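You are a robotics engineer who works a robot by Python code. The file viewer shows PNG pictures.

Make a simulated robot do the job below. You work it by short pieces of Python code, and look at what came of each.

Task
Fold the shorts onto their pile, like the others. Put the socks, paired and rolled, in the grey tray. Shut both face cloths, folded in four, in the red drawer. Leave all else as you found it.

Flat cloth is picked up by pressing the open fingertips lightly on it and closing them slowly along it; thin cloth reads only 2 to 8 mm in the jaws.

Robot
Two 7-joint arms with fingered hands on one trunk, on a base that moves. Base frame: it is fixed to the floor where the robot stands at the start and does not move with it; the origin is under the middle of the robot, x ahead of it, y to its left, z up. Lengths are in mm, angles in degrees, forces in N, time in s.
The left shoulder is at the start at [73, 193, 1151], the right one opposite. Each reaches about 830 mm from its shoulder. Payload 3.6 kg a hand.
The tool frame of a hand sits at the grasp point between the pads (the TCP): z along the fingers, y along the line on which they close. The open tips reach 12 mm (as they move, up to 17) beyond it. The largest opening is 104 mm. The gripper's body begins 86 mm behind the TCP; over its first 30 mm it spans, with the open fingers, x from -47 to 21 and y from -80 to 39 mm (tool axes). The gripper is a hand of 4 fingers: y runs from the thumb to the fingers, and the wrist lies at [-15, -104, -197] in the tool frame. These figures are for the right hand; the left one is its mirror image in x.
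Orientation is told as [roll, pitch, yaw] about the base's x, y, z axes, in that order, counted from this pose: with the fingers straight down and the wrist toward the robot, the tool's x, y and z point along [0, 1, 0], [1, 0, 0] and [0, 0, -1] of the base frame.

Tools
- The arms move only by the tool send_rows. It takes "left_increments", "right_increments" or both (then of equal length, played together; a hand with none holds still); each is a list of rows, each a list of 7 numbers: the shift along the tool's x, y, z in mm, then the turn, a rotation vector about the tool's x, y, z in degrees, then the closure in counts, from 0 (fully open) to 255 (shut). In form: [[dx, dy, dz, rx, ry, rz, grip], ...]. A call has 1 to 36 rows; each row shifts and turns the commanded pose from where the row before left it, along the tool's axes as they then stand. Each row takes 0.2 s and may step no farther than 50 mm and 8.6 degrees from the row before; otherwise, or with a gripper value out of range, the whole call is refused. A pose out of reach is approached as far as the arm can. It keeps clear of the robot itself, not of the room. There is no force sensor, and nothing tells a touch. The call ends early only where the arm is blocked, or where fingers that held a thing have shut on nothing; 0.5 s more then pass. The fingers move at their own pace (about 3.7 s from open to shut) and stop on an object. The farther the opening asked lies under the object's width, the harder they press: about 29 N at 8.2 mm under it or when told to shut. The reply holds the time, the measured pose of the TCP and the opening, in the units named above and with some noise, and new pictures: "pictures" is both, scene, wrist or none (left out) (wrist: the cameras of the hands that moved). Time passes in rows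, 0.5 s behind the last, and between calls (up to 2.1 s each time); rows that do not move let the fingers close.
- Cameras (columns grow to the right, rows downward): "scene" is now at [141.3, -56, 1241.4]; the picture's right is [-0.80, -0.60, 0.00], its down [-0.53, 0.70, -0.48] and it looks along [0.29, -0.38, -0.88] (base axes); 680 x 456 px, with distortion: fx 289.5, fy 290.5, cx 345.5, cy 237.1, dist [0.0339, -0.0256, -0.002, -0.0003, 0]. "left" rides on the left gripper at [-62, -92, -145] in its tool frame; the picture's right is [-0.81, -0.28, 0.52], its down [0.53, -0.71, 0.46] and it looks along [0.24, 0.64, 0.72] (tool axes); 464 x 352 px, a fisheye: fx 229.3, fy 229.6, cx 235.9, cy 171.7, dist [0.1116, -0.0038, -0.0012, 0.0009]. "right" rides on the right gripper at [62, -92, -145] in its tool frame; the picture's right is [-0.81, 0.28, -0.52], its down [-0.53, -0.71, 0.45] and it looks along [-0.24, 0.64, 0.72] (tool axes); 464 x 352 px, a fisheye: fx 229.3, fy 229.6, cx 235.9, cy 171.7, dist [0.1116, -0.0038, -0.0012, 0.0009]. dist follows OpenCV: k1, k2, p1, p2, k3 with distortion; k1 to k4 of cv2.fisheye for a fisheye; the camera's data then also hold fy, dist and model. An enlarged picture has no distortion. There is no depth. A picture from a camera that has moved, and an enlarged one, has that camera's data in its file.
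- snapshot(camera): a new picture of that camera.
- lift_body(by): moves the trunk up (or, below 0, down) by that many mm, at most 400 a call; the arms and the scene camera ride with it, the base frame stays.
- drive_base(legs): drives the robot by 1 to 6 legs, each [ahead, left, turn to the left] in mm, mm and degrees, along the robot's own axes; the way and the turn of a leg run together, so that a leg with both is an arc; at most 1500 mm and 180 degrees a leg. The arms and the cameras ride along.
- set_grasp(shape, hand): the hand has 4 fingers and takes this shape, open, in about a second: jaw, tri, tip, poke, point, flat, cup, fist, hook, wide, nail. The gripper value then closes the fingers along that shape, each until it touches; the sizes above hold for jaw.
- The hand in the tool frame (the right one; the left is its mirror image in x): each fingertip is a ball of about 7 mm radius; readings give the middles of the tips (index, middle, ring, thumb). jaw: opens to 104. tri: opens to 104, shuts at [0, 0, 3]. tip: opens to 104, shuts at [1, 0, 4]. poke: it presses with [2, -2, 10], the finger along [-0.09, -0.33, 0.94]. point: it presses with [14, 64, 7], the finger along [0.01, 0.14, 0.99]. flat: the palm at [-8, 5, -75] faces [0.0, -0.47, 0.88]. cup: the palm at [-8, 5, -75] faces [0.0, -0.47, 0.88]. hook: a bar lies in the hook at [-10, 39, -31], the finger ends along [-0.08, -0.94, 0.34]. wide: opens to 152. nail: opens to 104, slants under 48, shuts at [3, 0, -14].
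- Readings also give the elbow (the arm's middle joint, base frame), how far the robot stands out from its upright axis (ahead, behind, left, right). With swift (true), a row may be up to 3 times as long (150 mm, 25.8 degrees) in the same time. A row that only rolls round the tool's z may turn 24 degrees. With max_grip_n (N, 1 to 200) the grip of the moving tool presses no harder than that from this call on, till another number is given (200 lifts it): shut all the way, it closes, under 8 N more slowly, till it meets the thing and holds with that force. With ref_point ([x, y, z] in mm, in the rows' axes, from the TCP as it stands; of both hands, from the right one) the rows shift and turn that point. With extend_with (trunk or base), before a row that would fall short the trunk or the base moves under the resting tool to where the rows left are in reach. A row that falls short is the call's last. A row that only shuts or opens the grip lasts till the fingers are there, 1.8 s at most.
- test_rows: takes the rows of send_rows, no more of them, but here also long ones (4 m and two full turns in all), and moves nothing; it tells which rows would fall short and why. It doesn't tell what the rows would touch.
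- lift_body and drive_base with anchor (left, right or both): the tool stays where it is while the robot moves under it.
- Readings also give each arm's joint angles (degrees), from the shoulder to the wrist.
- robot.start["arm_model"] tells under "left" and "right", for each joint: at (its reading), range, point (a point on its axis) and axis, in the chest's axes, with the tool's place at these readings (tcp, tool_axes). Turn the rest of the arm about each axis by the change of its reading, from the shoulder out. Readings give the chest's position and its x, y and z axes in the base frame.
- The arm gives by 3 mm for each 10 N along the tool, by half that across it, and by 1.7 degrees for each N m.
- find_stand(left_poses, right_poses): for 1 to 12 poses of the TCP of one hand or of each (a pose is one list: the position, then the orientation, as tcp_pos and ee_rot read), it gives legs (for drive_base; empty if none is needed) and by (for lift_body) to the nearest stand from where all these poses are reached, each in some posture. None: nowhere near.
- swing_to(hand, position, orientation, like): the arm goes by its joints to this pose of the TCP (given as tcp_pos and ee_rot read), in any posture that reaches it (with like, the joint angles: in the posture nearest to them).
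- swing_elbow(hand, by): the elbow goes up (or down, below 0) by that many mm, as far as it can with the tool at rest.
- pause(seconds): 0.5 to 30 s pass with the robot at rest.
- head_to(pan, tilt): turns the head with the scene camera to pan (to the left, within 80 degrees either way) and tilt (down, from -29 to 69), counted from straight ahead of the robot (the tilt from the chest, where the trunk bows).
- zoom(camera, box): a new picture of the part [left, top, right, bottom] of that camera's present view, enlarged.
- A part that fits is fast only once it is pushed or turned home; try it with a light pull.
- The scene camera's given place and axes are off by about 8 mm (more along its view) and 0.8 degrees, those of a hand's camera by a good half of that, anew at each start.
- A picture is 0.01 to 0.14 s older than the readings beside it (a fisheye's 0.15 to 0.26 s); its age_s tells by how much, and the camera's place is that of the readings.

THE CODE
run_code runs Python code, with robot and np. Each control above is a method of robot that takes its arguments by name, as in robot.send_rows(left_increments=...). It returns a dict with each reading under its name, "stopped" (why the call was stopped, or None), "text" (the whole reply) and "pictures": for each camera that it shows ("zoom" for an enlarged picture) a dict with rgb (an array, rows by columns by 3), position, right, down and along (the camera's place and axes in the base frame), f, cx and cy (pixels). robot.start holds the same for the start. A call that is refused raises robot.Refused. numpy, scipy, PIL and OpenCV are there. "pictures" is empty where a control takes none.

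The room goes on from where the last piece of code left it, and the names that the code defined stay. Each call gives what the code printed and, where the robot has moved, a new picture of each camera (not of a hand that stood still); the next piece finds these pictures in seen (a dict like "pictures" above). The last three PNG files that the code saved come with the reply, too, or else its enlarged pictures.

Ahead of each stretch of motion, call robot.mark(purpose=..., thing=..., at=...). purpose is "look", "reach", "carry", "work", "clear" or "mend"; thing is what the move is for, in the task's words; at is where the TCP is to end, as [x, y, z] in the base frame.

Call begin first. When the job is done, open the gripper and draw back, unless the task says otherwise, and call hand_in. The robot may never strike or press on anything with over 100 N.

Request:
begin()

```text
The code runs in /workdir/runs/start0.
time: 0.0
left_tcp_pos: [506.3, -23.6, 981.2]
left_ee_rot: [0.0, 0.1, 0.0]
left_grip_width: 103.8
left_shape: jaw
left_fingertips: [[-5.9, 58.3, 2.8], [11.3, 59.2, 4.0], [27.9, 60.3, 0.1], [-0.4, -59.1, 1.8]]
left_joint angles: [115.7, 20.8, -80.9, 111.5, 52.4, -97.0, 85.2]
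left_elbow: [375.0, 276.0, 1136.0]
right_tcp_pos: [247.8, -339.2, 784.2]
right_ee_rot: [0.1, -0.1, 0.0]
right_grip_width: 103.8
right_shape: jaw
right_fingertips: [[6.6, 58.1, 3.1], [-11.3, 58.4, 3.8], [-27.4, 58.6, -0.4], [0.3, -58.5, 2.5]]
right_joint angles: [0.2, 115.0, -50.2, 143.4, -38.3, -49.2, 135.2]
right_elbow: [144.0, -485.0, 1240.0]
trunk travel left (down, up): [-385.0, 151.0]
robot x, y, heading: [-0.0, 2.5, 0.0]
stands out: [580.0, 260.0, 340.0, 560.0]
chest position: [56.0, 0.0, 1161.3]
chest axes: [[0.8713, 0.0, -0.4908], [0.0, 1.0, 0.0], [0.4908, 0.0, 0.8713]]
head pan, tilt: [-53.1, 61.5]
at 0 s; pictures: scene, right, left
```

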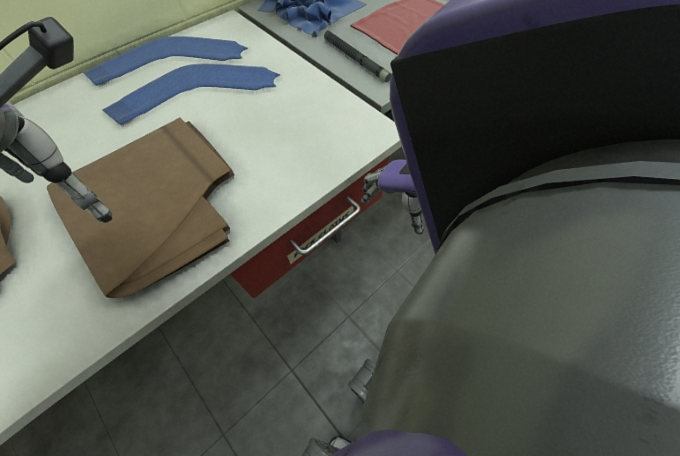

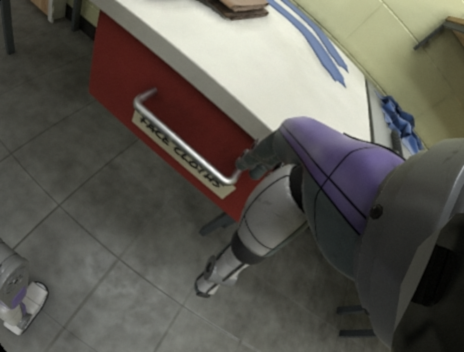

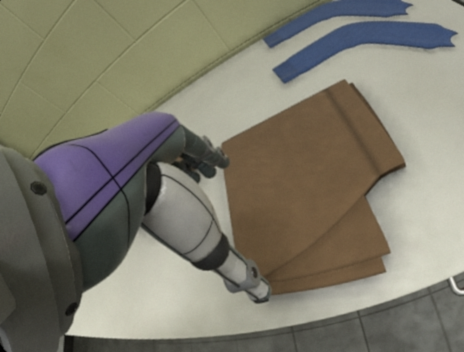

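```python
print(robot.start.keys())
print(robot.start['arm_model'])
from PIL import Image
def save(p,name,scale=1):
    im=Image.fromarray(p['rgb'])
    if scale!=1: im=im.resize((im.width*scale,im.height*scale),Image.LANCZOS)
    im.save(name)
S={}
S['start']=robot.start['pictures']
robot.mark(purpose='look',thing='table with shorts and pile',at=[506,-24,981])
r=robot.head_to(pan=0,tilt=45)
S['a']=r['pictures']['scene']
print(r['text'])
print({k:v for k,v in S['a'].items() if k!='rgb'})
save(S['a'],'a.png',2)
```

```text
dict_keys(['stopped', 'text', 'time', 'left_tcp_pos', 'left_ee_rot', 'left_grip_width', 'left_shape', 'left_fingertips', 'left_joint angles', 'left_elbow', 'right_tcp_pos', 'right_ee_rot', 'right_grip_width', 'right_shape', 'right_fingertips', 'right_joint angles', 'right_elbow', 'trunk travel left (down, up)', 'robot x, y, heading', 'stands out', 'chest position', 'chest axes', 'head pan, tilt', 'pictures', 'arm_model'])
{'left': {'at': [115.65, 20.8, -80.92, 111.49, 52.36, -97.01, 85.18], 'range': [[-66.0, 170.0], [-23.0, 147.0], [-147.0, 147.0], [2.0, 144.0], [-164.0, 164.0], [-115.0, 115.0], [-172.0, 172.0]], 'point': [[20.0, 124.6, 0.0], [20.0, 192.6, 0.0], [98.9, 225.8, 37.9], [290.1, 276.5, 134.8], [308.4, 185.1, 160.5], [293.1, -8.6, 185.0], [343.5, -8.6, 162.9]], 'axis': [[0.0, -1.0, 0.0], [-0.4329, 0.0, 0.9015], [-0.8427, -0.3551, -0.4047], [0.478, -0.1475, -0.8659], [0.0782, 0.989, -0.1253], [-0.4009, -0.0839, -0.9123], [-0.9155, 0.0, 0.4023]], 'slides': [False, False, False, False, False, False, False], 'tcp': [480.7, -23.6, 64.1], 'tool_axes': [[0.0001, 1.0, 0.0002], [0.8722, -0.0002, 0.4891], [0.4891, 0.0001, -0.8722]]}, 'right': {'at': [0.21, 115.0, -50.15, 143.38, -38.33, -49.16, 135.2], 'range': [[-66.0, 170.0], [-23.0, 147.0], [-147.0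, 147.0], [2.0, 144.0], [-164.0, 164.0], [-115.0, 115.0], [-172.0, 172.0]], 'point': [[20.0, -124.6, 0.0], [20.0, -192.6, 0.0], [19.8, -277.4, 39.6], [38.3, -484.8, 111.6], [88.8, -459.0, 33.4], [164.2, -354.5, -114.1], [214.6, -354.4, -136.0]], 'axis': [[0.0, -1.0, 0.0], [-1.0, 0.0, -0.0038], [-0.0016, -0.9063, 0.4227], [0.7656, 0.2708, 0.5836], [0.385, 0.5338, -0.7529], [0.2809, 0.7093, 0.6466], [0.9168, 0.0008, -0.3992]], 'slides': [False, False, False, False, False, False, False], 'tcp': [352.1, -339.3, -234.4], 'tool_axes': [[-0.0006, 1.0, 0.0007], [0.8706, 0.0001, 0.492], [0.492, 0.0009, -0.8706]]}}
time: 1.6
left_tcp_pos: [506.3, -23.6, 981.2]
left_ee_rot: [0.0, 0.1, 0.0]
left_grip_width: 103.8
left_shape: jaw
left_fingertips: [[-5.9, 58.3, 2.8], [11.3, 59.2, 4.0], [27.9, 60.3, 0.1], [-0.4, -59.1, 1.8]]
left_joint angles: [115.7, 20.8, -80.9, 111.5, 52.4, -97.0, 85.2]
left_elbow: [375.0, 276.0, 1136.0]
right_tcp_pos: [247.8, -339.2, 784.3]
right_ee_rot: [0.1, -0.1, 0.0]
right_grip_width: 103.8
right_shape: jaw
right_fingertips: [[6.6, 58.1, 3.1], [-11.3, 58.4, 3.8], [-27.4, 58.6, -0.4], [0.3, -58.5, 2.5]]
right_joint angles: [0.2, 115.0, -50.2, 143.4, -38.3, -49.2, 135.2]
right_elbow: [144.0, -485.0, 1240.0]
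trunk travel left (down, up): [-385.0, 151.0]
robot x, y, heading: [-0.0, 2.5, 0.0]
stands out: [580.0, 260.0, 340.0, 560.0]
chest position: [56.0, 0.0, 1161.3]
chest axes: [[0.8713, 0.0, -0.4908], [0.0, 1.0, 0.0], [0.4908, 0.0, 0.8713]]
head pan, tilt: [-0.1, 45.1]
{'position': array([ 1.8800e+02, -1.0000e-01,  1.2642e+03]), 'right': array([-0.0014, -1.    ,  0.    ]), 'down': array([-0.7081,  0.001 , -0.7061]), 'along': array([ 0.7061, -0.001 , -0.7081]), 'f': 289.5, 'cx': 345.5, 'cy': 237.1, 'fy': 290.5, 'dist': array([ 0.0339, -0.0256, -0.002 , -0.0003,  0.    ]), 'model': 'radial', 'age_s': 0.04}
at 2 s; pictures: scene, a.png
```

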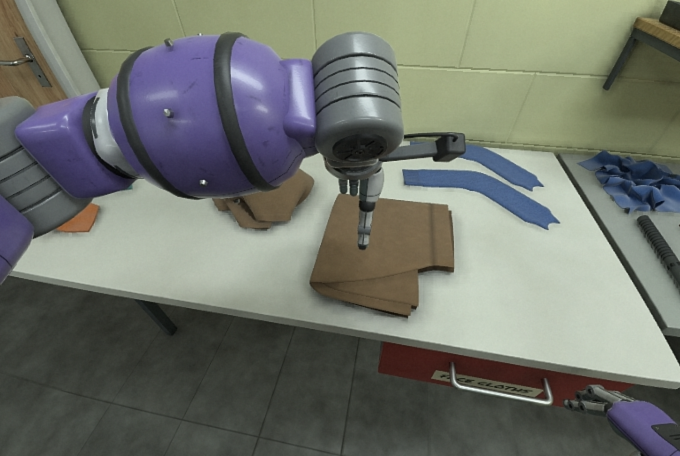

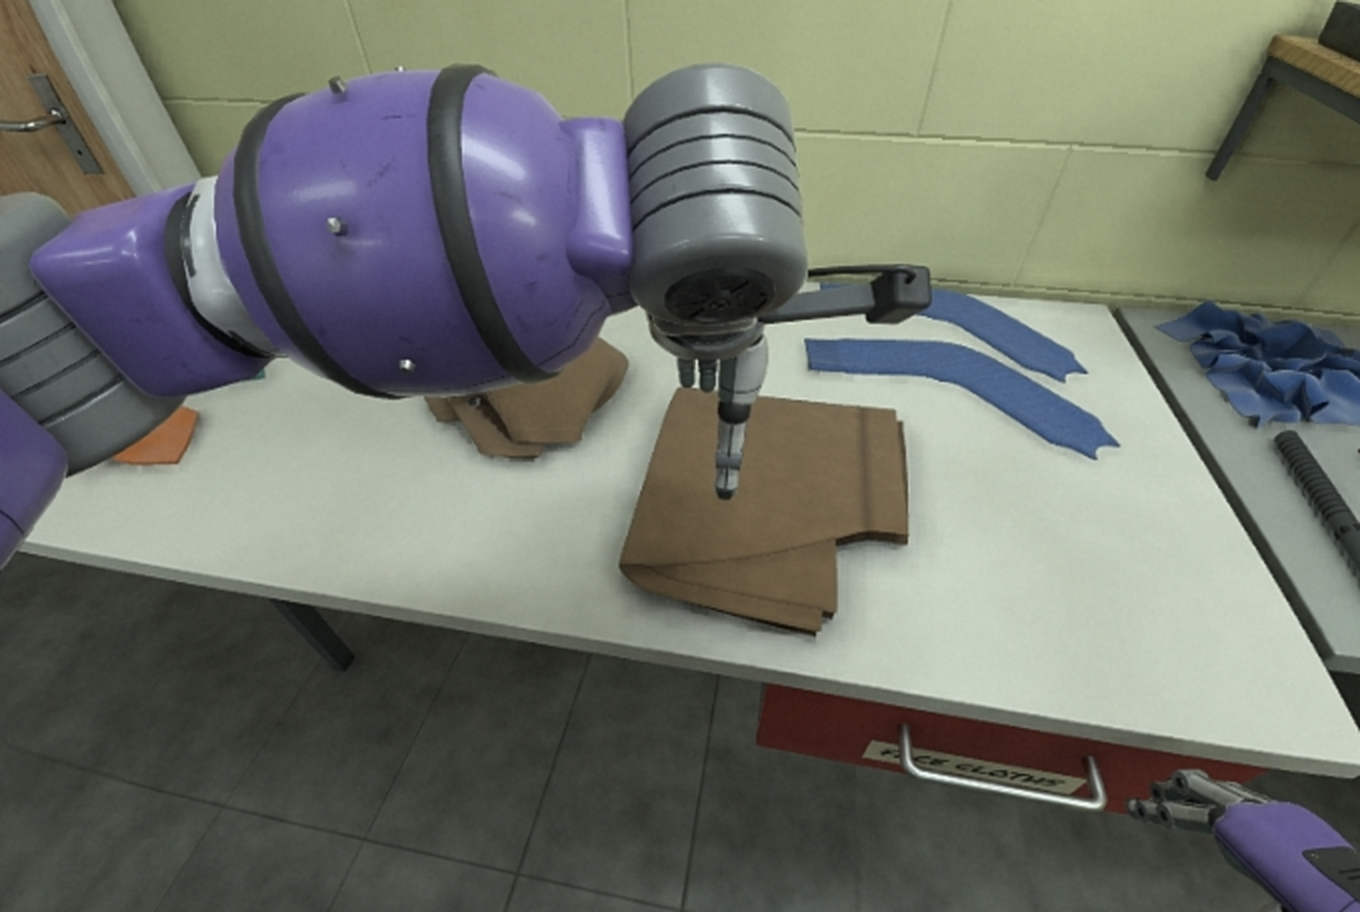

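```python
r=robot.head_to(pan=-45,tilt=30)
S['b']=r['pictures']['scene']; save(S['b'],'b.png',2)
r=robot.head_to(pan=45,tilt=35)
S['c']=r['pictures']['scene']; save(S['c'],'c.png',2)
```

```text
at 5 s; pictures: scene, b.png, c.png
```

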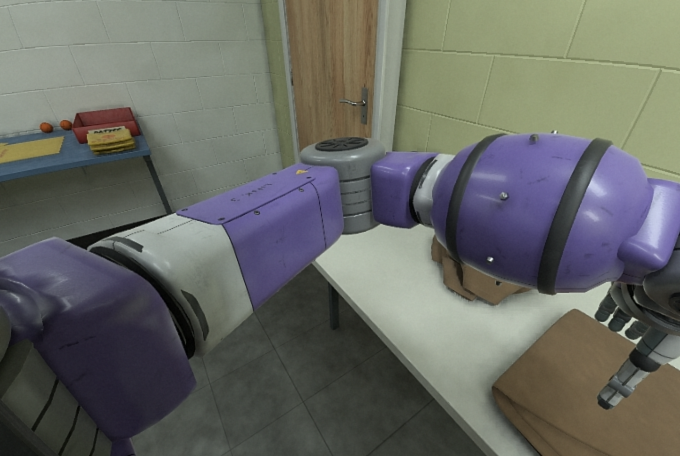

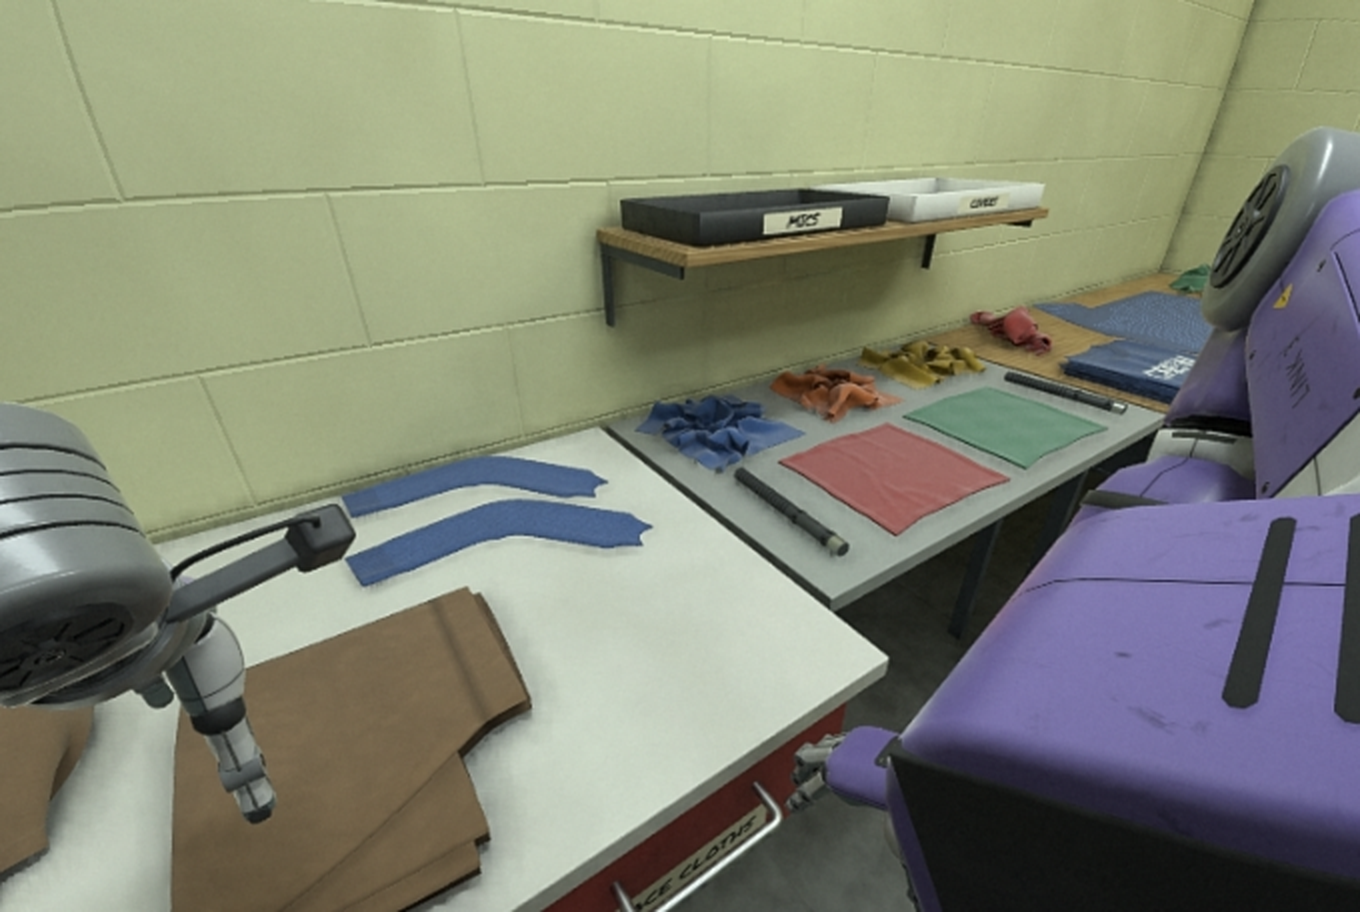

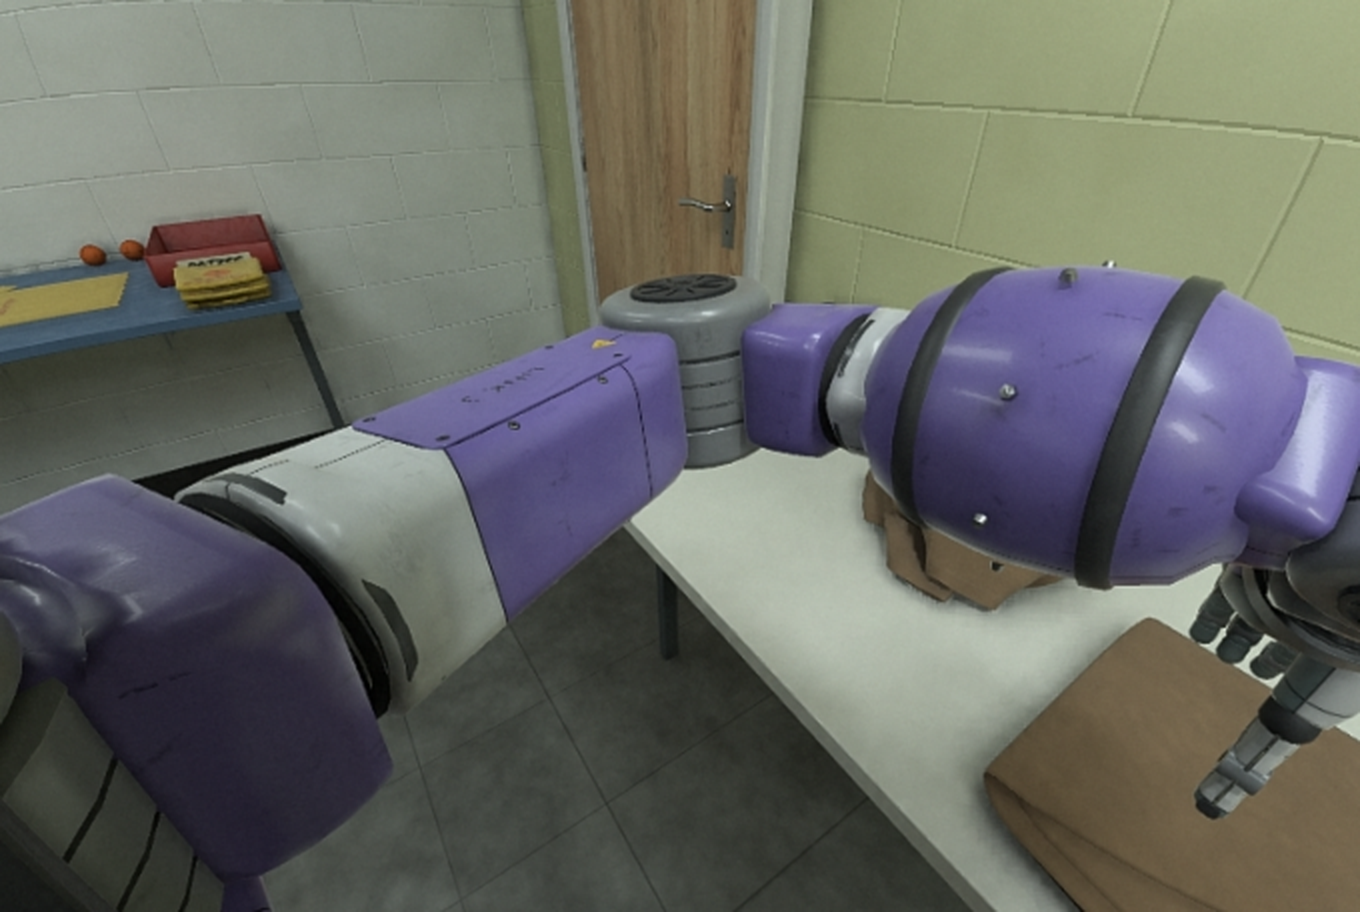

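```python
import cv2
from scipy.spatial.transform import Rotation as Rot
np.set_printoptions(precision=1,suppress=True)
def KD(p):
    K=np.array([[p['f'],0,p['cx']],[0,p.get('fy',p['f']),p['cy']],[0,0,1.]])
    return K,p.get('dist',None),p.get('model',None)
def ray(p,uv):
    K,D,m=KD(p); pt=np.array([[uv]],float)
    if D is None or m is None or not np.any(D): x=(uv[0]-K[0,2])/K[0,0]; y=(uv[1]-K[1,2])/K[1,1]
    elif 'fish' in m: x,y=cv2.fisheye.undistortPoints(pt,K,np.array(D,float))[0,0]
    else: x,y=cv2.undistortPoints(pt,K,np.array(D,float))[0,0]
    d=x*np.array(p['right'])+y*np.array(p['down'])+np.array(p['along'])
    return np.array(p['position'],float),d/np.linalg.norm(d)
def onz(p,uv,z):
    o,d=ray(p,uv); return o+d*(z-o[2])/d[2]
def proj(p,X):
    X=np.atleast_2d(np.array(X,float)); K,D,m=KD(p)
    Rm=np.array([p['right'],p['down'],p['along']]); c=(X-np.array(p['position']))@Rm.T
    if D is None or m is None or not np.any(D):
        return c[:,:2]/c[:,2:]*[K[0,0],K[1,1]]+K[:2,2]
    if 'fish' in m:
        r=np.hypot(c[:,0],c[:,1]); th=np.arctan2(r,c[:,2]); D=np.array(D)
        td=th*(1+D[0]*th**2+D[1]*th**4+D[2]*th**6+D[3]*th**8)
        return c[:,:2]/np.maximum(r,1e-9)[:,None]*td[:,None]*[K[0,0],K[1,1]]+K[:2,2]
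    out=cv2.projectPoints(c.reshape(-1,1,3),np.zeros(3),np.zeros(3),K,np.array(D,float))[0].reshape(-1,2)
    bad=(c[:,2]<=1)|(np.hypot(c[:,0],c[:,1])>1.6*c[:,2]); out[bad]=-1000
    return out
def tri(*obs):
    A=np.zeros((3,3));b=np.zeros(3);R=[]
    for p,uv in obs:
        o,d=ray(p,uv);M=np.eye(3)-np.outer(d,d);A+=M;b+=M@o;R.append((o,M))
    X=np.linalg.solve(A,b); return X,[round(float(np.linalg.norm(M@(X-o))),1) for o,M in R]
st=S['start']
print({k:v for k,v in st['left'].items() if k!='rgb'})
# sock cuff corner, pile corners
print(tri((st['scene'],(122,125)),(st['left'],(285,83)),(S['a'],(403,185))))
print(tri((st['scene'],(103,110)),(st['left'],(273,69)),(S['a'],(403,170))))
print(tri((st['scene'],(281,75)),(S['a'],(560,222)),(S['b'],(327,263))))
print(tri((st['scene'],(180,119)),(st['left'],(345,81)),(S['a'],(447,205))))
print(tri((st['scene'],(108,295)),(S['a'],(310,283)),(S['c'],(493,388))))
print('handle',tri((st['scene'],(302,251)),(st['right'],(137,101)),(S['a'],(454,383))),tri((st['scene'],(357,209)),(st['right'],(230,183)),(S['a'],(550,402))))
save(st['left'],'l.png',2);save(st['right'],'r.png',2);save(st['scene'],'s.png',2)
```

```text
{'position': array([ 415. ,  -86.4, 1126.2]), 'right': array([-0.3, -0.8, -0.5]), 'down': array([-0.7,  0.5, -0.5]), 'along': array([ 0.6,  0.2, -0.7]), 'f': 229.3, 'cx': 235.9, 'cy': 171.7, 'fy': 229.6, 'dist': array([ 0.1, -0. , -0. ,  0. ]), 'model': 'fisheye', 'age_s': 0.244}
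(array([ 937.6, -184.1,  735. ]), [10.7, 7.9, 5.7])
(array([ 977.4, -181.4,  764.8]), [8.3, 8.1, 2.9])
(array([ 814.7, -622.4,  692.9]), [2.3, 1.7, 2.1])
(array([ 750.1, -257. ,  802.5]), [6.7, 6.4, 7.9])
(array([575.3,  75.9, 728.4]), [4.5, 3.6, 4.0])
handle (array([ 365.7, -198.4,  710.7]), [9.2, 7.5, 7.0]) (array([ 339.5, -355.9,  703. ]), [5.7, 5.6, 3.2])
at 5 s; pictures: l.png, r.png, s.png
```

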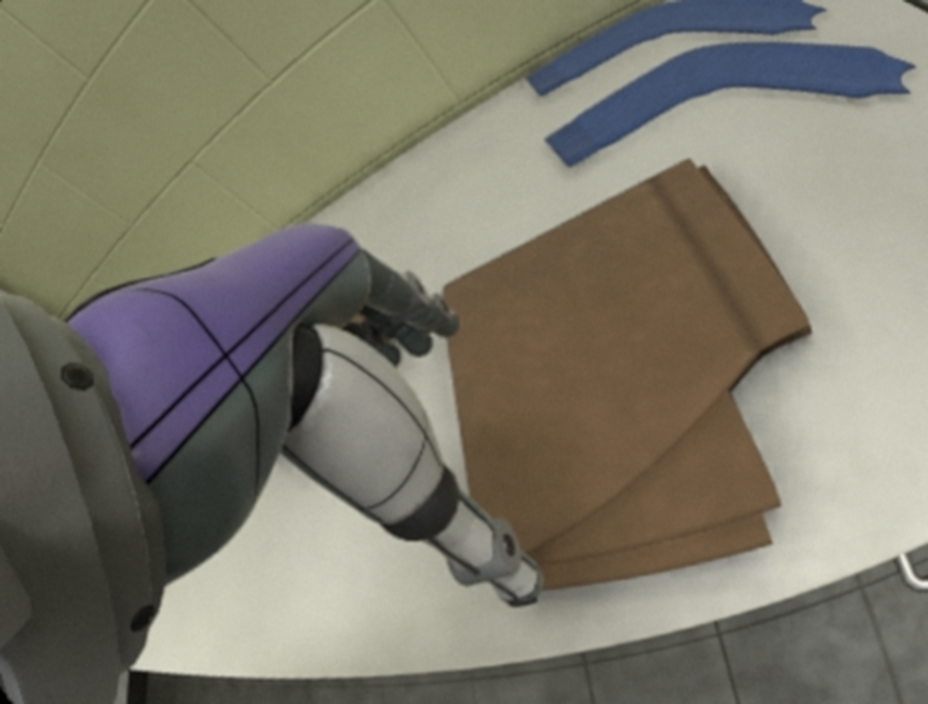

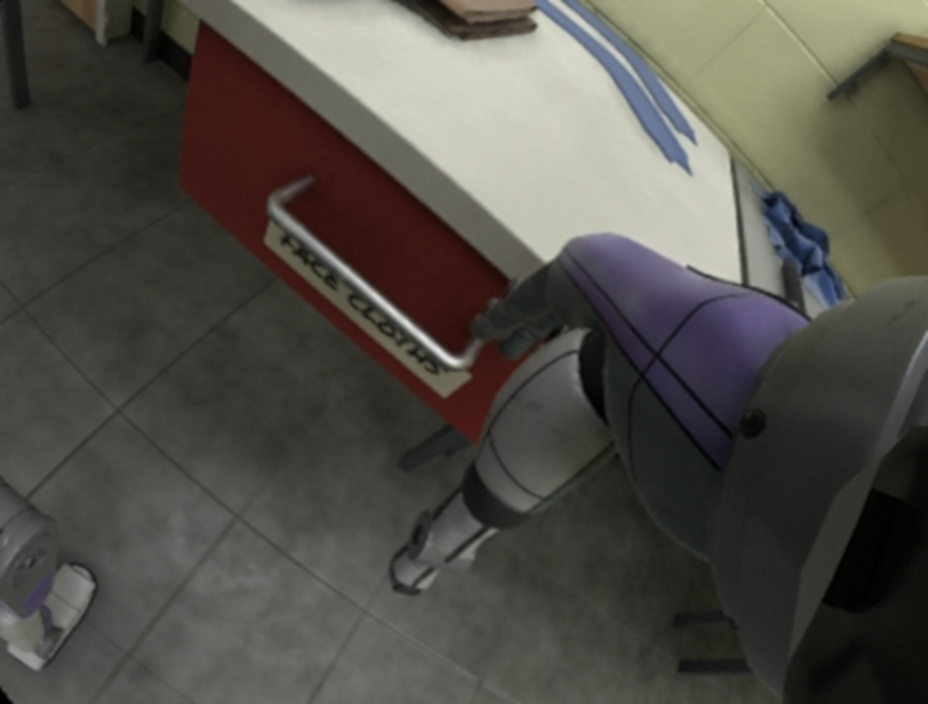

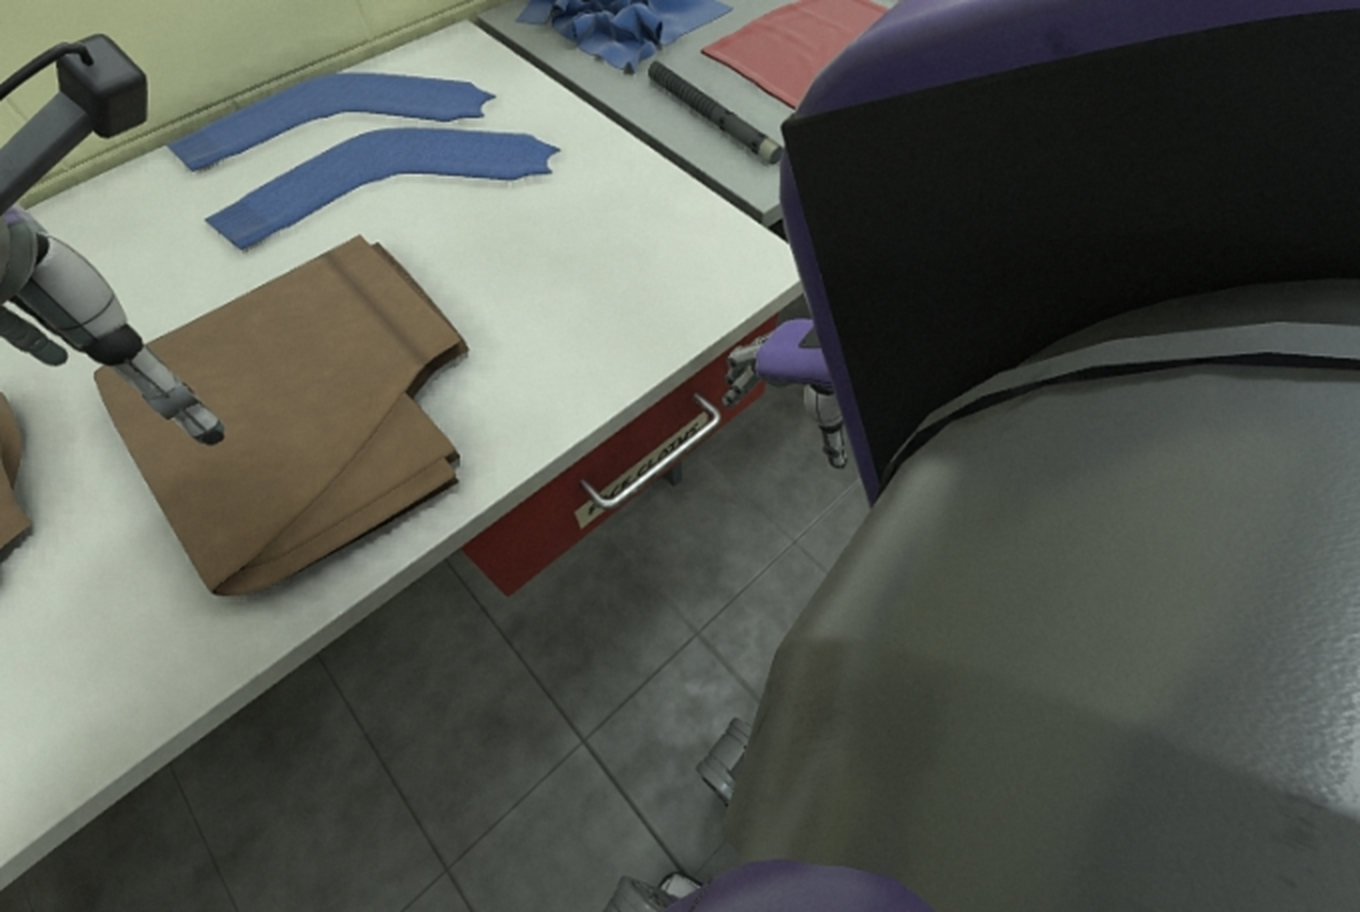

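```python
R0=np.array([[0,1,0],[1,0,0],[0,0,-1.]]).T
def RM(rpy): return Rot.from_euler('xyz',rpy,degrees=True).as_matrix()@R0
def RPY(R): return Rot.from_matrix(R@R0.T).as_euler('xyz',degrees=True)
last=r
CMD={}
GR={'left':0,'right':0}
def sync(r,hands=('left','right')):
    for h in hands: CMD[h]=(np.array(r[h+'_tcp_pos'],float),RM(r[h+'_ee_rot']))
sync(r)
def brief(r):
    s=f"t={r['time']} stopped={r['stopped']} base={r['robot x, y, heading']} chest={r['chest position']} trunk={r['trunk travel left (down, up)']}"
    for h in('left','right'):
        s+=f"\n {h}: {r[h+'_tcp_pos']} {r[h+'_ee_rot']} w={r[h+'_grip_width']} q={r[h+'_joint angles']} elb={r[h+'_elbow']} | cmd {CMD[h][0]}"
    print(s)
def asR(o): 
    o=np.array(o,float); return o if o.shape==(3,3) else RM(o)
def poses(h,wps,step=40,astep=7.5,start=None):
    """wps: list of (pos,rot,grip[,n]); None keeps"""
    p,R=start if start else CMD[h]; g=GR[h]; out=[]
    for w in wps:
        p1=p if w[0] is None else np.array(w[0],float)
        R1=R if w[1] is None else asR(w[1]); g1=g if w[2] is None else w[2]
        rv=Rot.from_matrix(R.T@R1).as_rotvec()
        n=max(1,int(np.ceil(np.linalg.norm(p1-p)/step)),int(np.ceil(np.degrees(np.linalg.norm(rv))/astep)))
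        if len(w)>3: n=max(w[3],int(np.ceil(np.linalg.norm(p1-p)/49.5)),int(np.ceil(np.degrees(np.linalg.norm(rv))/8.5)))
        for i in range(1,n+1):
            out.append((p+(p1-p)*i/n,R@Rot.from_rotvec(rv*i/n).as_matrix(),g1))
        p,R,g=p1,R1,g1
    return out
def torows(h,ps,start=None):
    p,R=start if start else CMD[h]; rows=[]
    for p1,R1,g in ps:
        rows.append([*map(float,R.T@(p1-p)),*map(float,Rot.from_matrix(R.T@R1).as_rotvec(degrees=True)),int(round(g))]); p,R=p1,R1
    return rows
def pad(P):
    n=max(len(v) for v in P.values())
    return {h:v+[v[-1]]*(n-len(v)) for h,v in P.items()},n
def play(P,quiet=False,**kw):
    global last
    P,n=pad(P)
    for i in range(0,n,36):
        a={h+'_increments':torows(h,v[i:i+36]) for h,v in P.items()}
        r=robot.send_rows(**a,**kw); last=r
        for h,v in P.items():
            e=v[i:i+36][-1]; CMD[h]=(e[0],e[1]); GR[h]=e[2]
        if r['stopped']:
            print('STOPPED',r['text']); sync(r,P.keys()); break
    if not quiet: brief(r)
    return r
def go(left=None,right=None,step=40,astep=7.5,**kw):
    P={h:poses(h,w,step,astep) for h,w in(('left',left),('right',right)) if w}
    return play(P,**kw)
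def test(left=None,right=None,step=150,astep=25):
    P={h:poses(h,w,step,astep) for h,w in(('left',left),('right',right)) if w}
    P,n=pad(P)
    r=robot.test_rows(**{h+'_increments':torows(h,v) for h,v in P.items()})
    print(r['text']); return r
t=test(left=[([330,420,900],[0,0,0],0)])
t=test(left=[([380,480,920],[0,0,-30],0)])
print(t.keys())
```

```text
left hand would fall short: row 3, 4 (row 3: joint 4 at its end (1 is at the shoulder); short by 119.0 mm and 0.0 degrees; another posture of the arm reaches the last pose; with extend_with the robot looks for a place from which the rows are in reach)
left fingertips at the last pose, as now bent (base frame): [[388.0, 414.0, 897.0], [389.0, 431.0, 896.0], [390.0, 448.0, 900.0], [271.0, 420.0, 898.0]]
every row is in reach
left fingertips at the last pose, as now bent (base frame): [[427.0, 446.0, 917.0], [437.0, 460.0, 916.0], [446.0, 474.0, 920.0], [329.0, 509.0, 918.0]]
dict_keys(['stopped', 'text', 'every row is in reach', 'left fingertips at the last pose, as now bent (base frame)', 'pictures'])
at 5 s; pictures: scene
```

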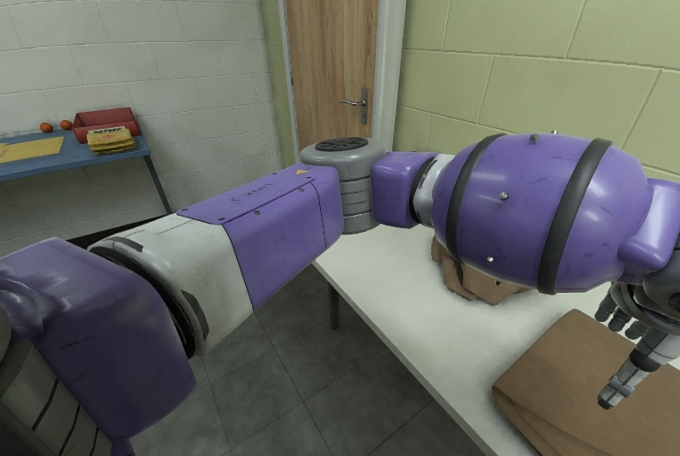

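```python
robot.mark(purpose='look',thing='shorts and face cloths on the white table',at=[380,480,930])
go(left=[([380,480,930],[0,0,-30],0)])
r=robot.head_to(pan=15,tilt=42)
S['d']=r['pictures']['scene']; save(S['d'],'d.png',2)
```

```text
t=8.5 stopped=None base=[-0.0, 2.5, 0.0] chest=[56.2, -0.2, 1160.5] trunk=[-385.0, 151.0]
 left: [380.2, 479.8, 929.8] [0.0, -0.4, -29.8] w=103.8 q=[105.8, 106.9, -84.8, 103.5, 117.1, -51.6, -43.7] elb=[13.0, 500.0, 1167.9] | cmd [380. 480. 930.]
 right: [247.9, -339.4, 784.2] [0.1, -0.1, 0.0] w=103.8 q=[0.3, 115.2, -50.3, 143.5, -38.4, -49.2, 135.4] elb=[145.0, -484.0, 1240.0] | cmd [ 247.8 -339.3  784.3]
at 10 s; pictures: scene, left, d.png
```

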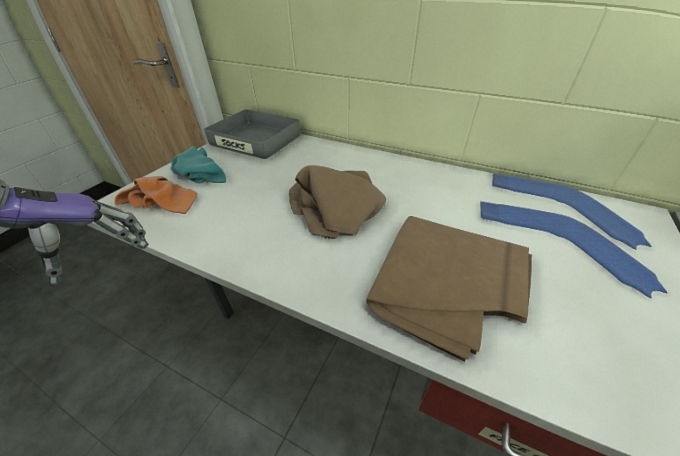

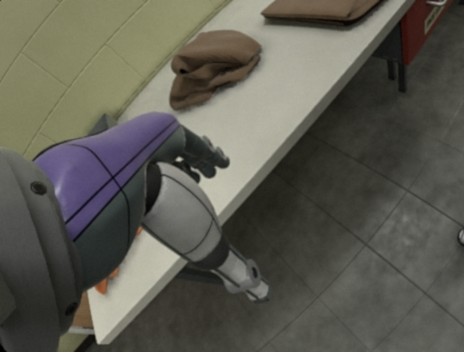

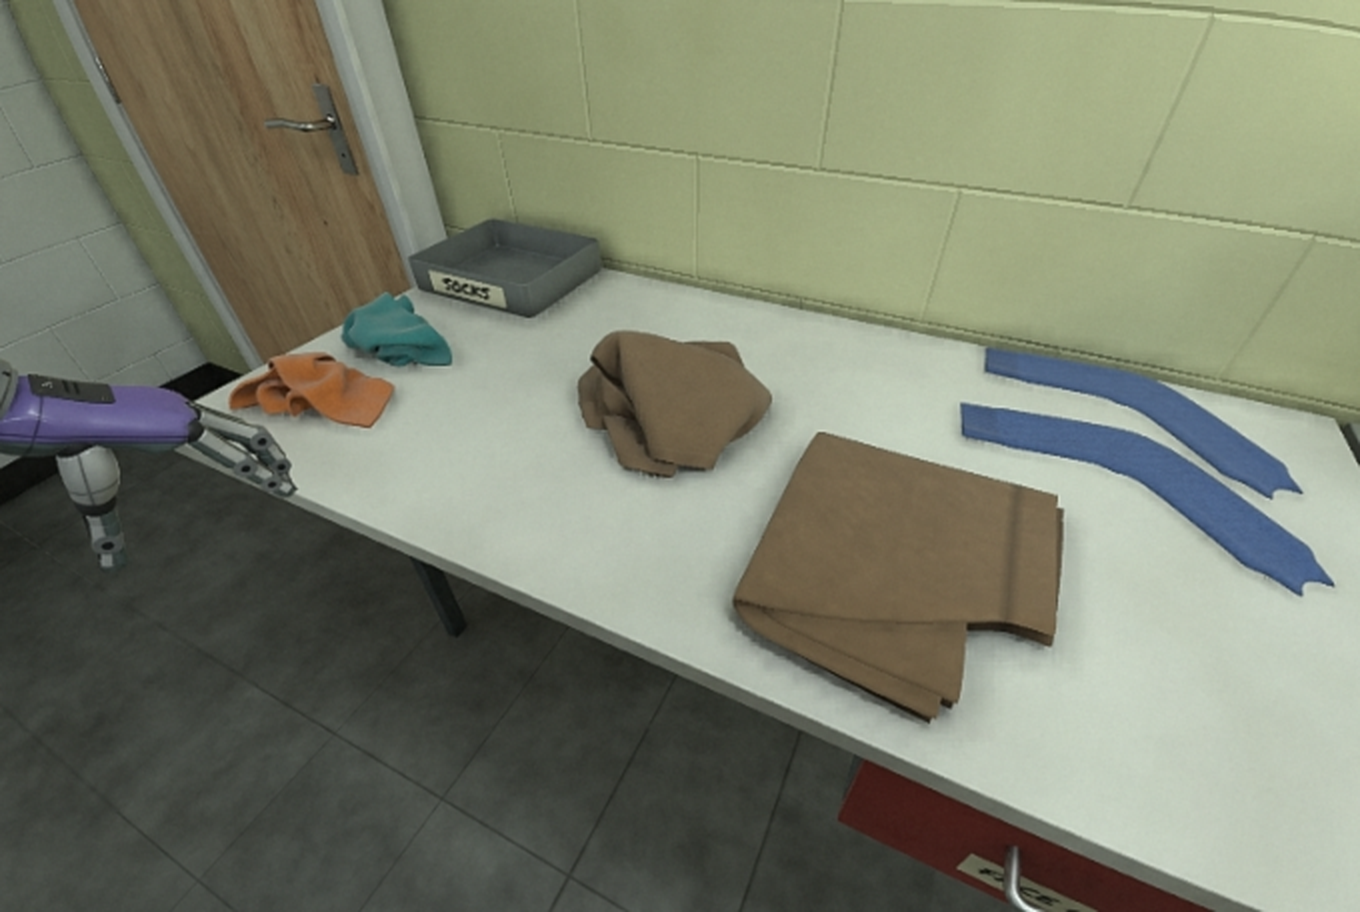

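```python
S['dl']=seen['left']
def Z(box,cam='scene',name=None):
    p=robot.zoom(camera=cam,box=box)['pictures']['zoom']
    if name: save(p,name)
    return p
S['zs']=Z([275,150,405,250],name='z1.png')
S['zp']=Z([350,200,550,375],name='z2.png')
S['zc']=Z([95,130,245,230],name='z3.png')
print(S['zs']['rgb'].shape,{k:v for k,v in S['zs'].items() if k!='rgb'})
```

```text
(455, 680, 3) {'position': array([ 187.8,   23.8, 1268.2]), 'right': array([ 0.3, -1. ,  0. ]), 'down': array([-0.6, -0.2, -0.7]), 'along': array([ 0.7,  0.2, -0.7]), 'f': 1328.3, 'cx': 364.9, 'cy': 396.5, 'age_s': 0.042}
at 10 s; pictures: z1.png, z2.png, z3.png
```

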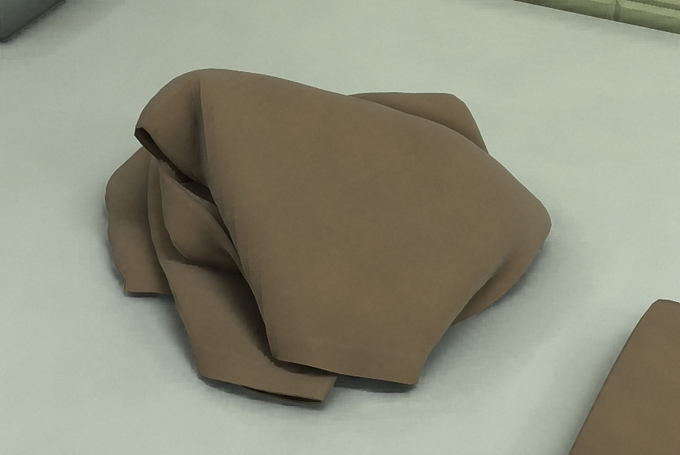

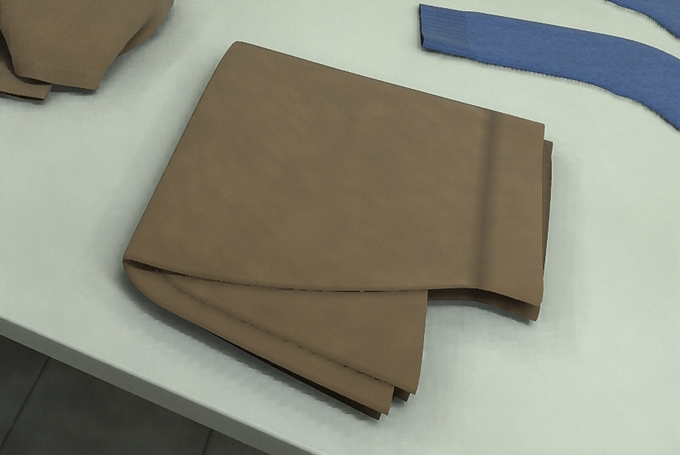

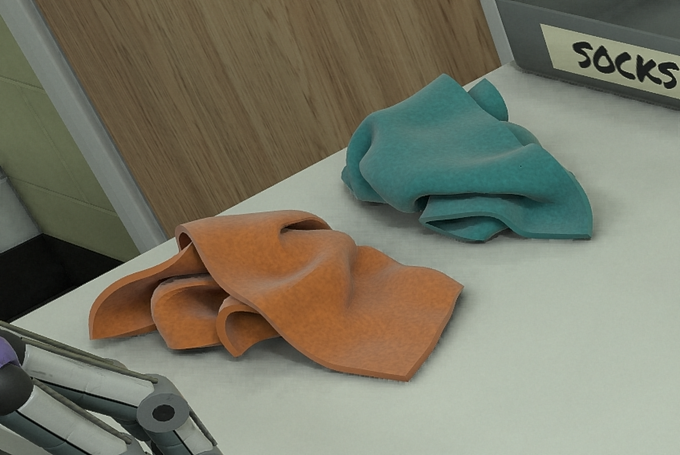

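```python
S['zp2']=Z([360,280,500,372],name='z1.png')
S['zp3']=Z([460,225,560,345],name='z2.png')
S['zk']=Z([470,160,680,310],name='z3.png')
```

```text
at 10 s; pictures: z1.png, z2.png, z3.png
```

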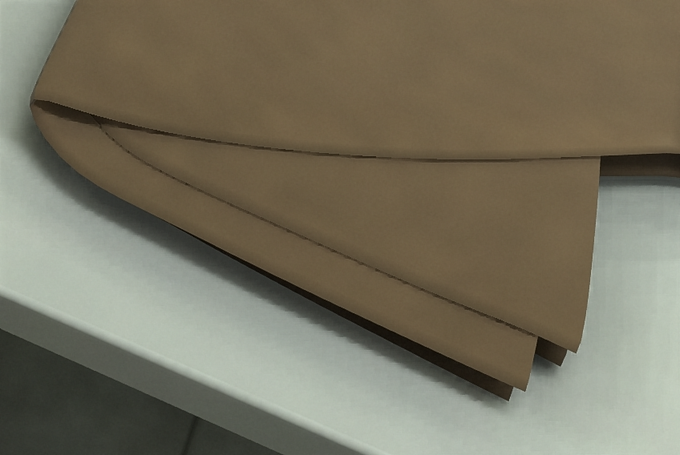

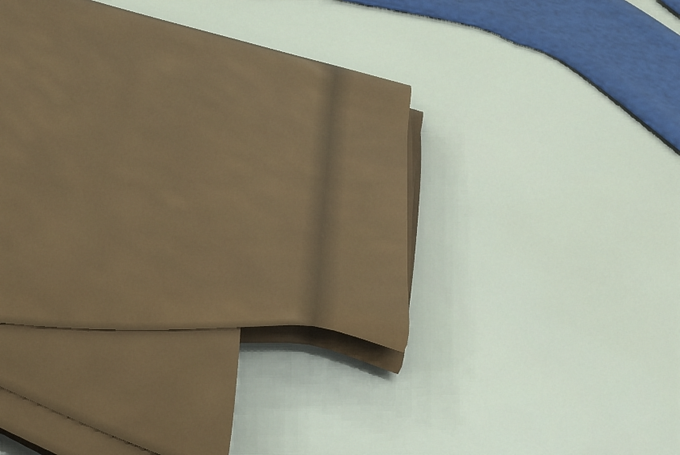

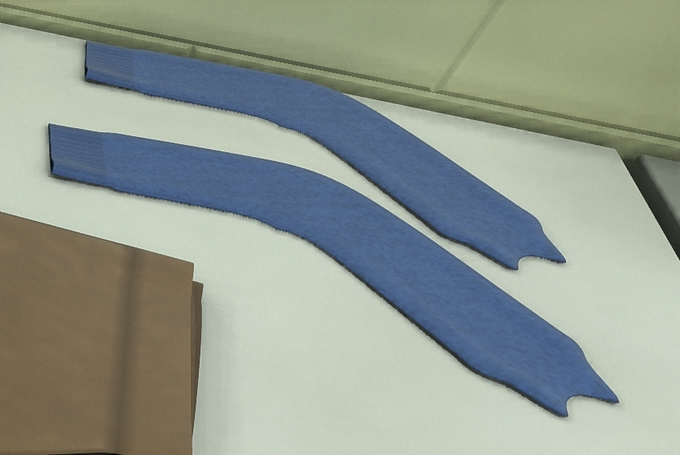

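```python
def top(p,z,x0,x1,y0,y1,s=1.0,name=None,grid=100,pts=None,fr=None):
    # image up = +x, left = +y ; fr=(origin,angle) optional frame
    xs=np.arange(x1,x0,-1/s); ys=np.arange(y1,y0,-1/s)
    Y,X=np.meshgrid(ys,xs); P=np.stack([X.ravel(),Y.ravel(),np.full(X.size,z)],1)
    if fr is not None: P=fr(P)
    uv=proj(p,P).astype(np.float32).reshape(*X.shape,2)
    im=cv2.remap(np.ascontiguousarray(p['rgb']),uv[...,0],uv[...,1],cv2.INTER_CUBIC)
    if grid:
        ov=im.copy()
        for x in np.arange(np.ceil(x0/grid)*grid,x1,grid):
            v=int(round((x1-x)*s)); cv2.line(ov,(0,v),(im.shape[1],v),(255,255,0),1); cv2.putText(im,str(int(x)),(2,v-2),0,0.4,(255,0,0),1)
        for y in np.arange(np.ceil(y0/grid)*grid,y1,grid):
            u=int(round((y1-y)*s)); cv2.line(ov,(u,0),(u,im.shape[0]),(255,255,0),1); cv2.putText(im,str(int(y)),(u+2,12),0,0.4,(255,0,0),1)
        im=cv2.addWeighted(im,0.75,ov,0.25,0)
    if pts is not None:
        for q in pts: cv2.circle(im,(int((y1-q[1])*s),int((x1-q[0])*s)),4,(255,0,255),1)
    if name: Image.fromarray(im).save(name)
    return im
d=S['d']
print('cuff near',tri((st['left'],(285,82.5)),(d,(481,217.5)),(st['scene'],(122,125))))
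print('cuff far',tri((st['left'],(273,70)),(d,(481,201.5)),(st['scene'],(103,110))))
print('pile corner',tri((st['left'],(386,272)),(d,(465,361)),(st['scene'],(229,242))))
print('pile corner',tri((st['left'],(345,80)),(d,(529,247.5)),(st['scene'],(180,118))))
print('pile corner',tri((st['right'],(232,19)),(d,(465,361)),(st['scene'],(229,242))))
top(d,770,300,1100,-700,1000,0.8,'t.png')
save(S['dl'],'l.png',2)
```

```text
cuff near (array([ 935.3, -185.2,  737.5]), [8.4, 4.8, 9.2])
cuff far (array([ 984.6, -181.2,  760. ]), [8.9, 4.5, 9.4])
pile corner (array([ 433.5, -110.5,  815.1]), [2.9, 10.2, 9.0])
pile corner (array([ 761.2, -262.4,  794.7]), [6.7, 7.4, 6.3])
pile corner (array([ 472. , -156.3,  785.8]), [80.4, 43.6, 37.5])
at 10 s; pictures: t.png, l.png
```

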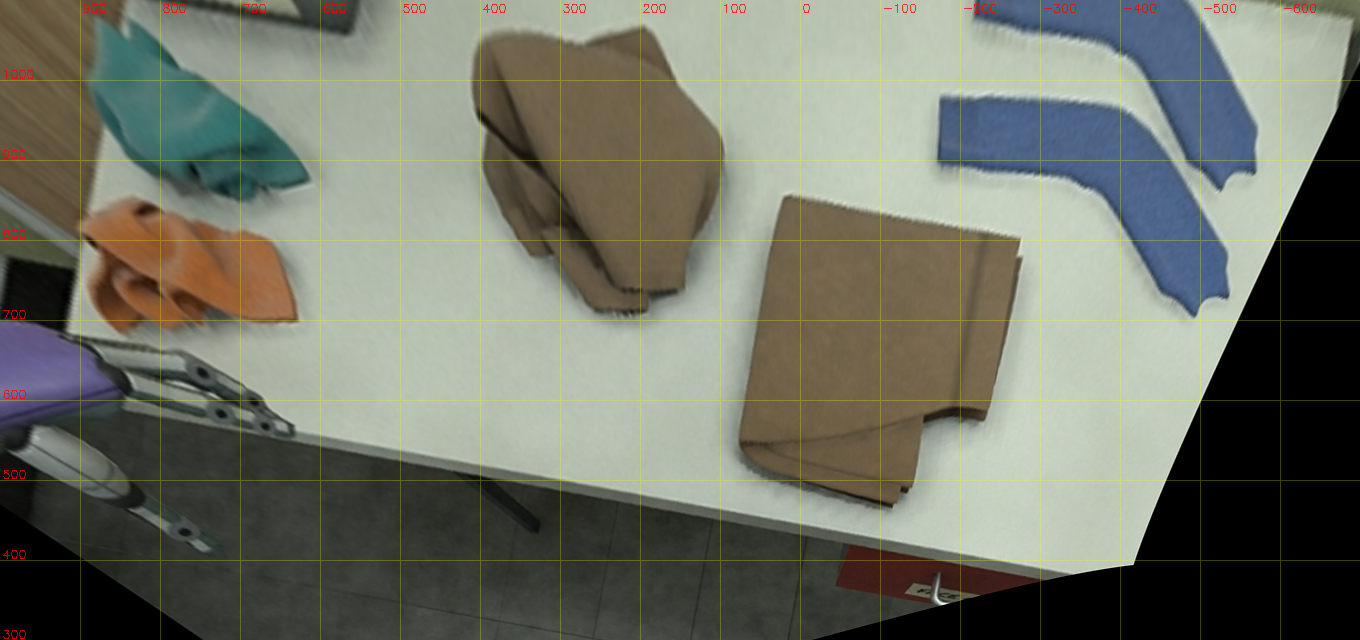

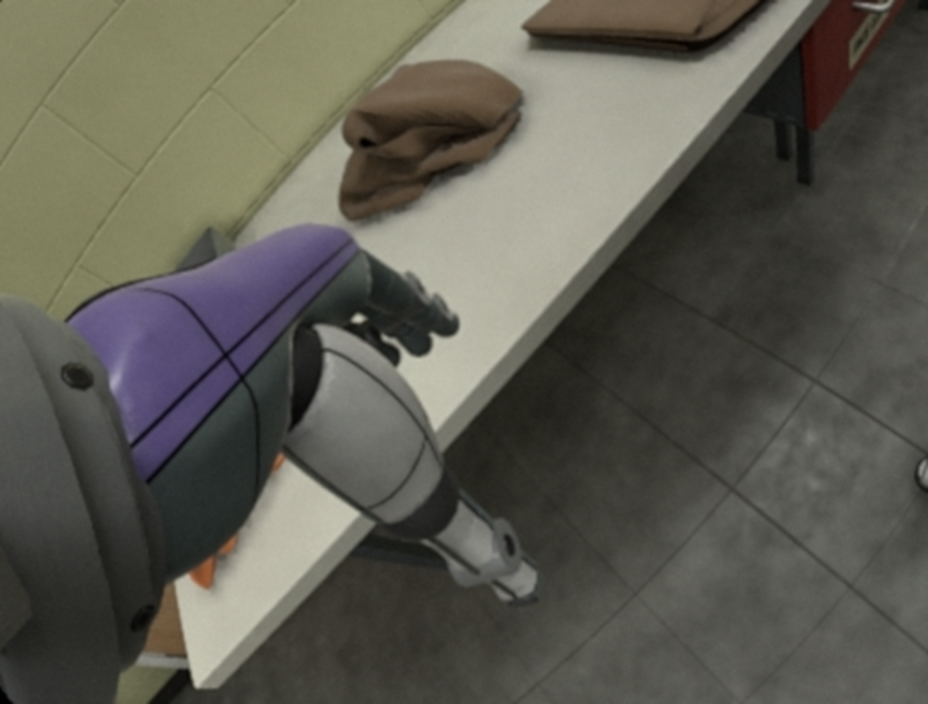

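```python
S['zl']=Z([160,20,275,115],'left',name='z1.png')
S['zs2']=Z([283,158,348,245],name='z2.png')
def enh(p,name,g=1.8,scale=1):
    a=p['rgb'] if isinstance(p,dict) else p
    lab=cv2.cvtColor(np.ascontiguousarray(a),cv2.COLOR_RGB2LAB)
    lab[...,0]=cv2.createCLAHE(clipLimit=g,tileGridSize=(4,4)).apply(lab[...,0])
    im=Image.fromarray(cv2.cvtColor(lab,cv2.COLOR_LAB2RGB))
    im.resize((int(im.width*scale),int(im.height*scale)),Image.LANCZOS).save(name)
enh(S['zl'],'z1.png',3,1.5); enh(S['zs'],'z3.png',3,2); enh(S['zs2'],'z2.png',3,1.5)
```

```text
at 10 s; pictures: z1.png, z3.png, z2.png
```

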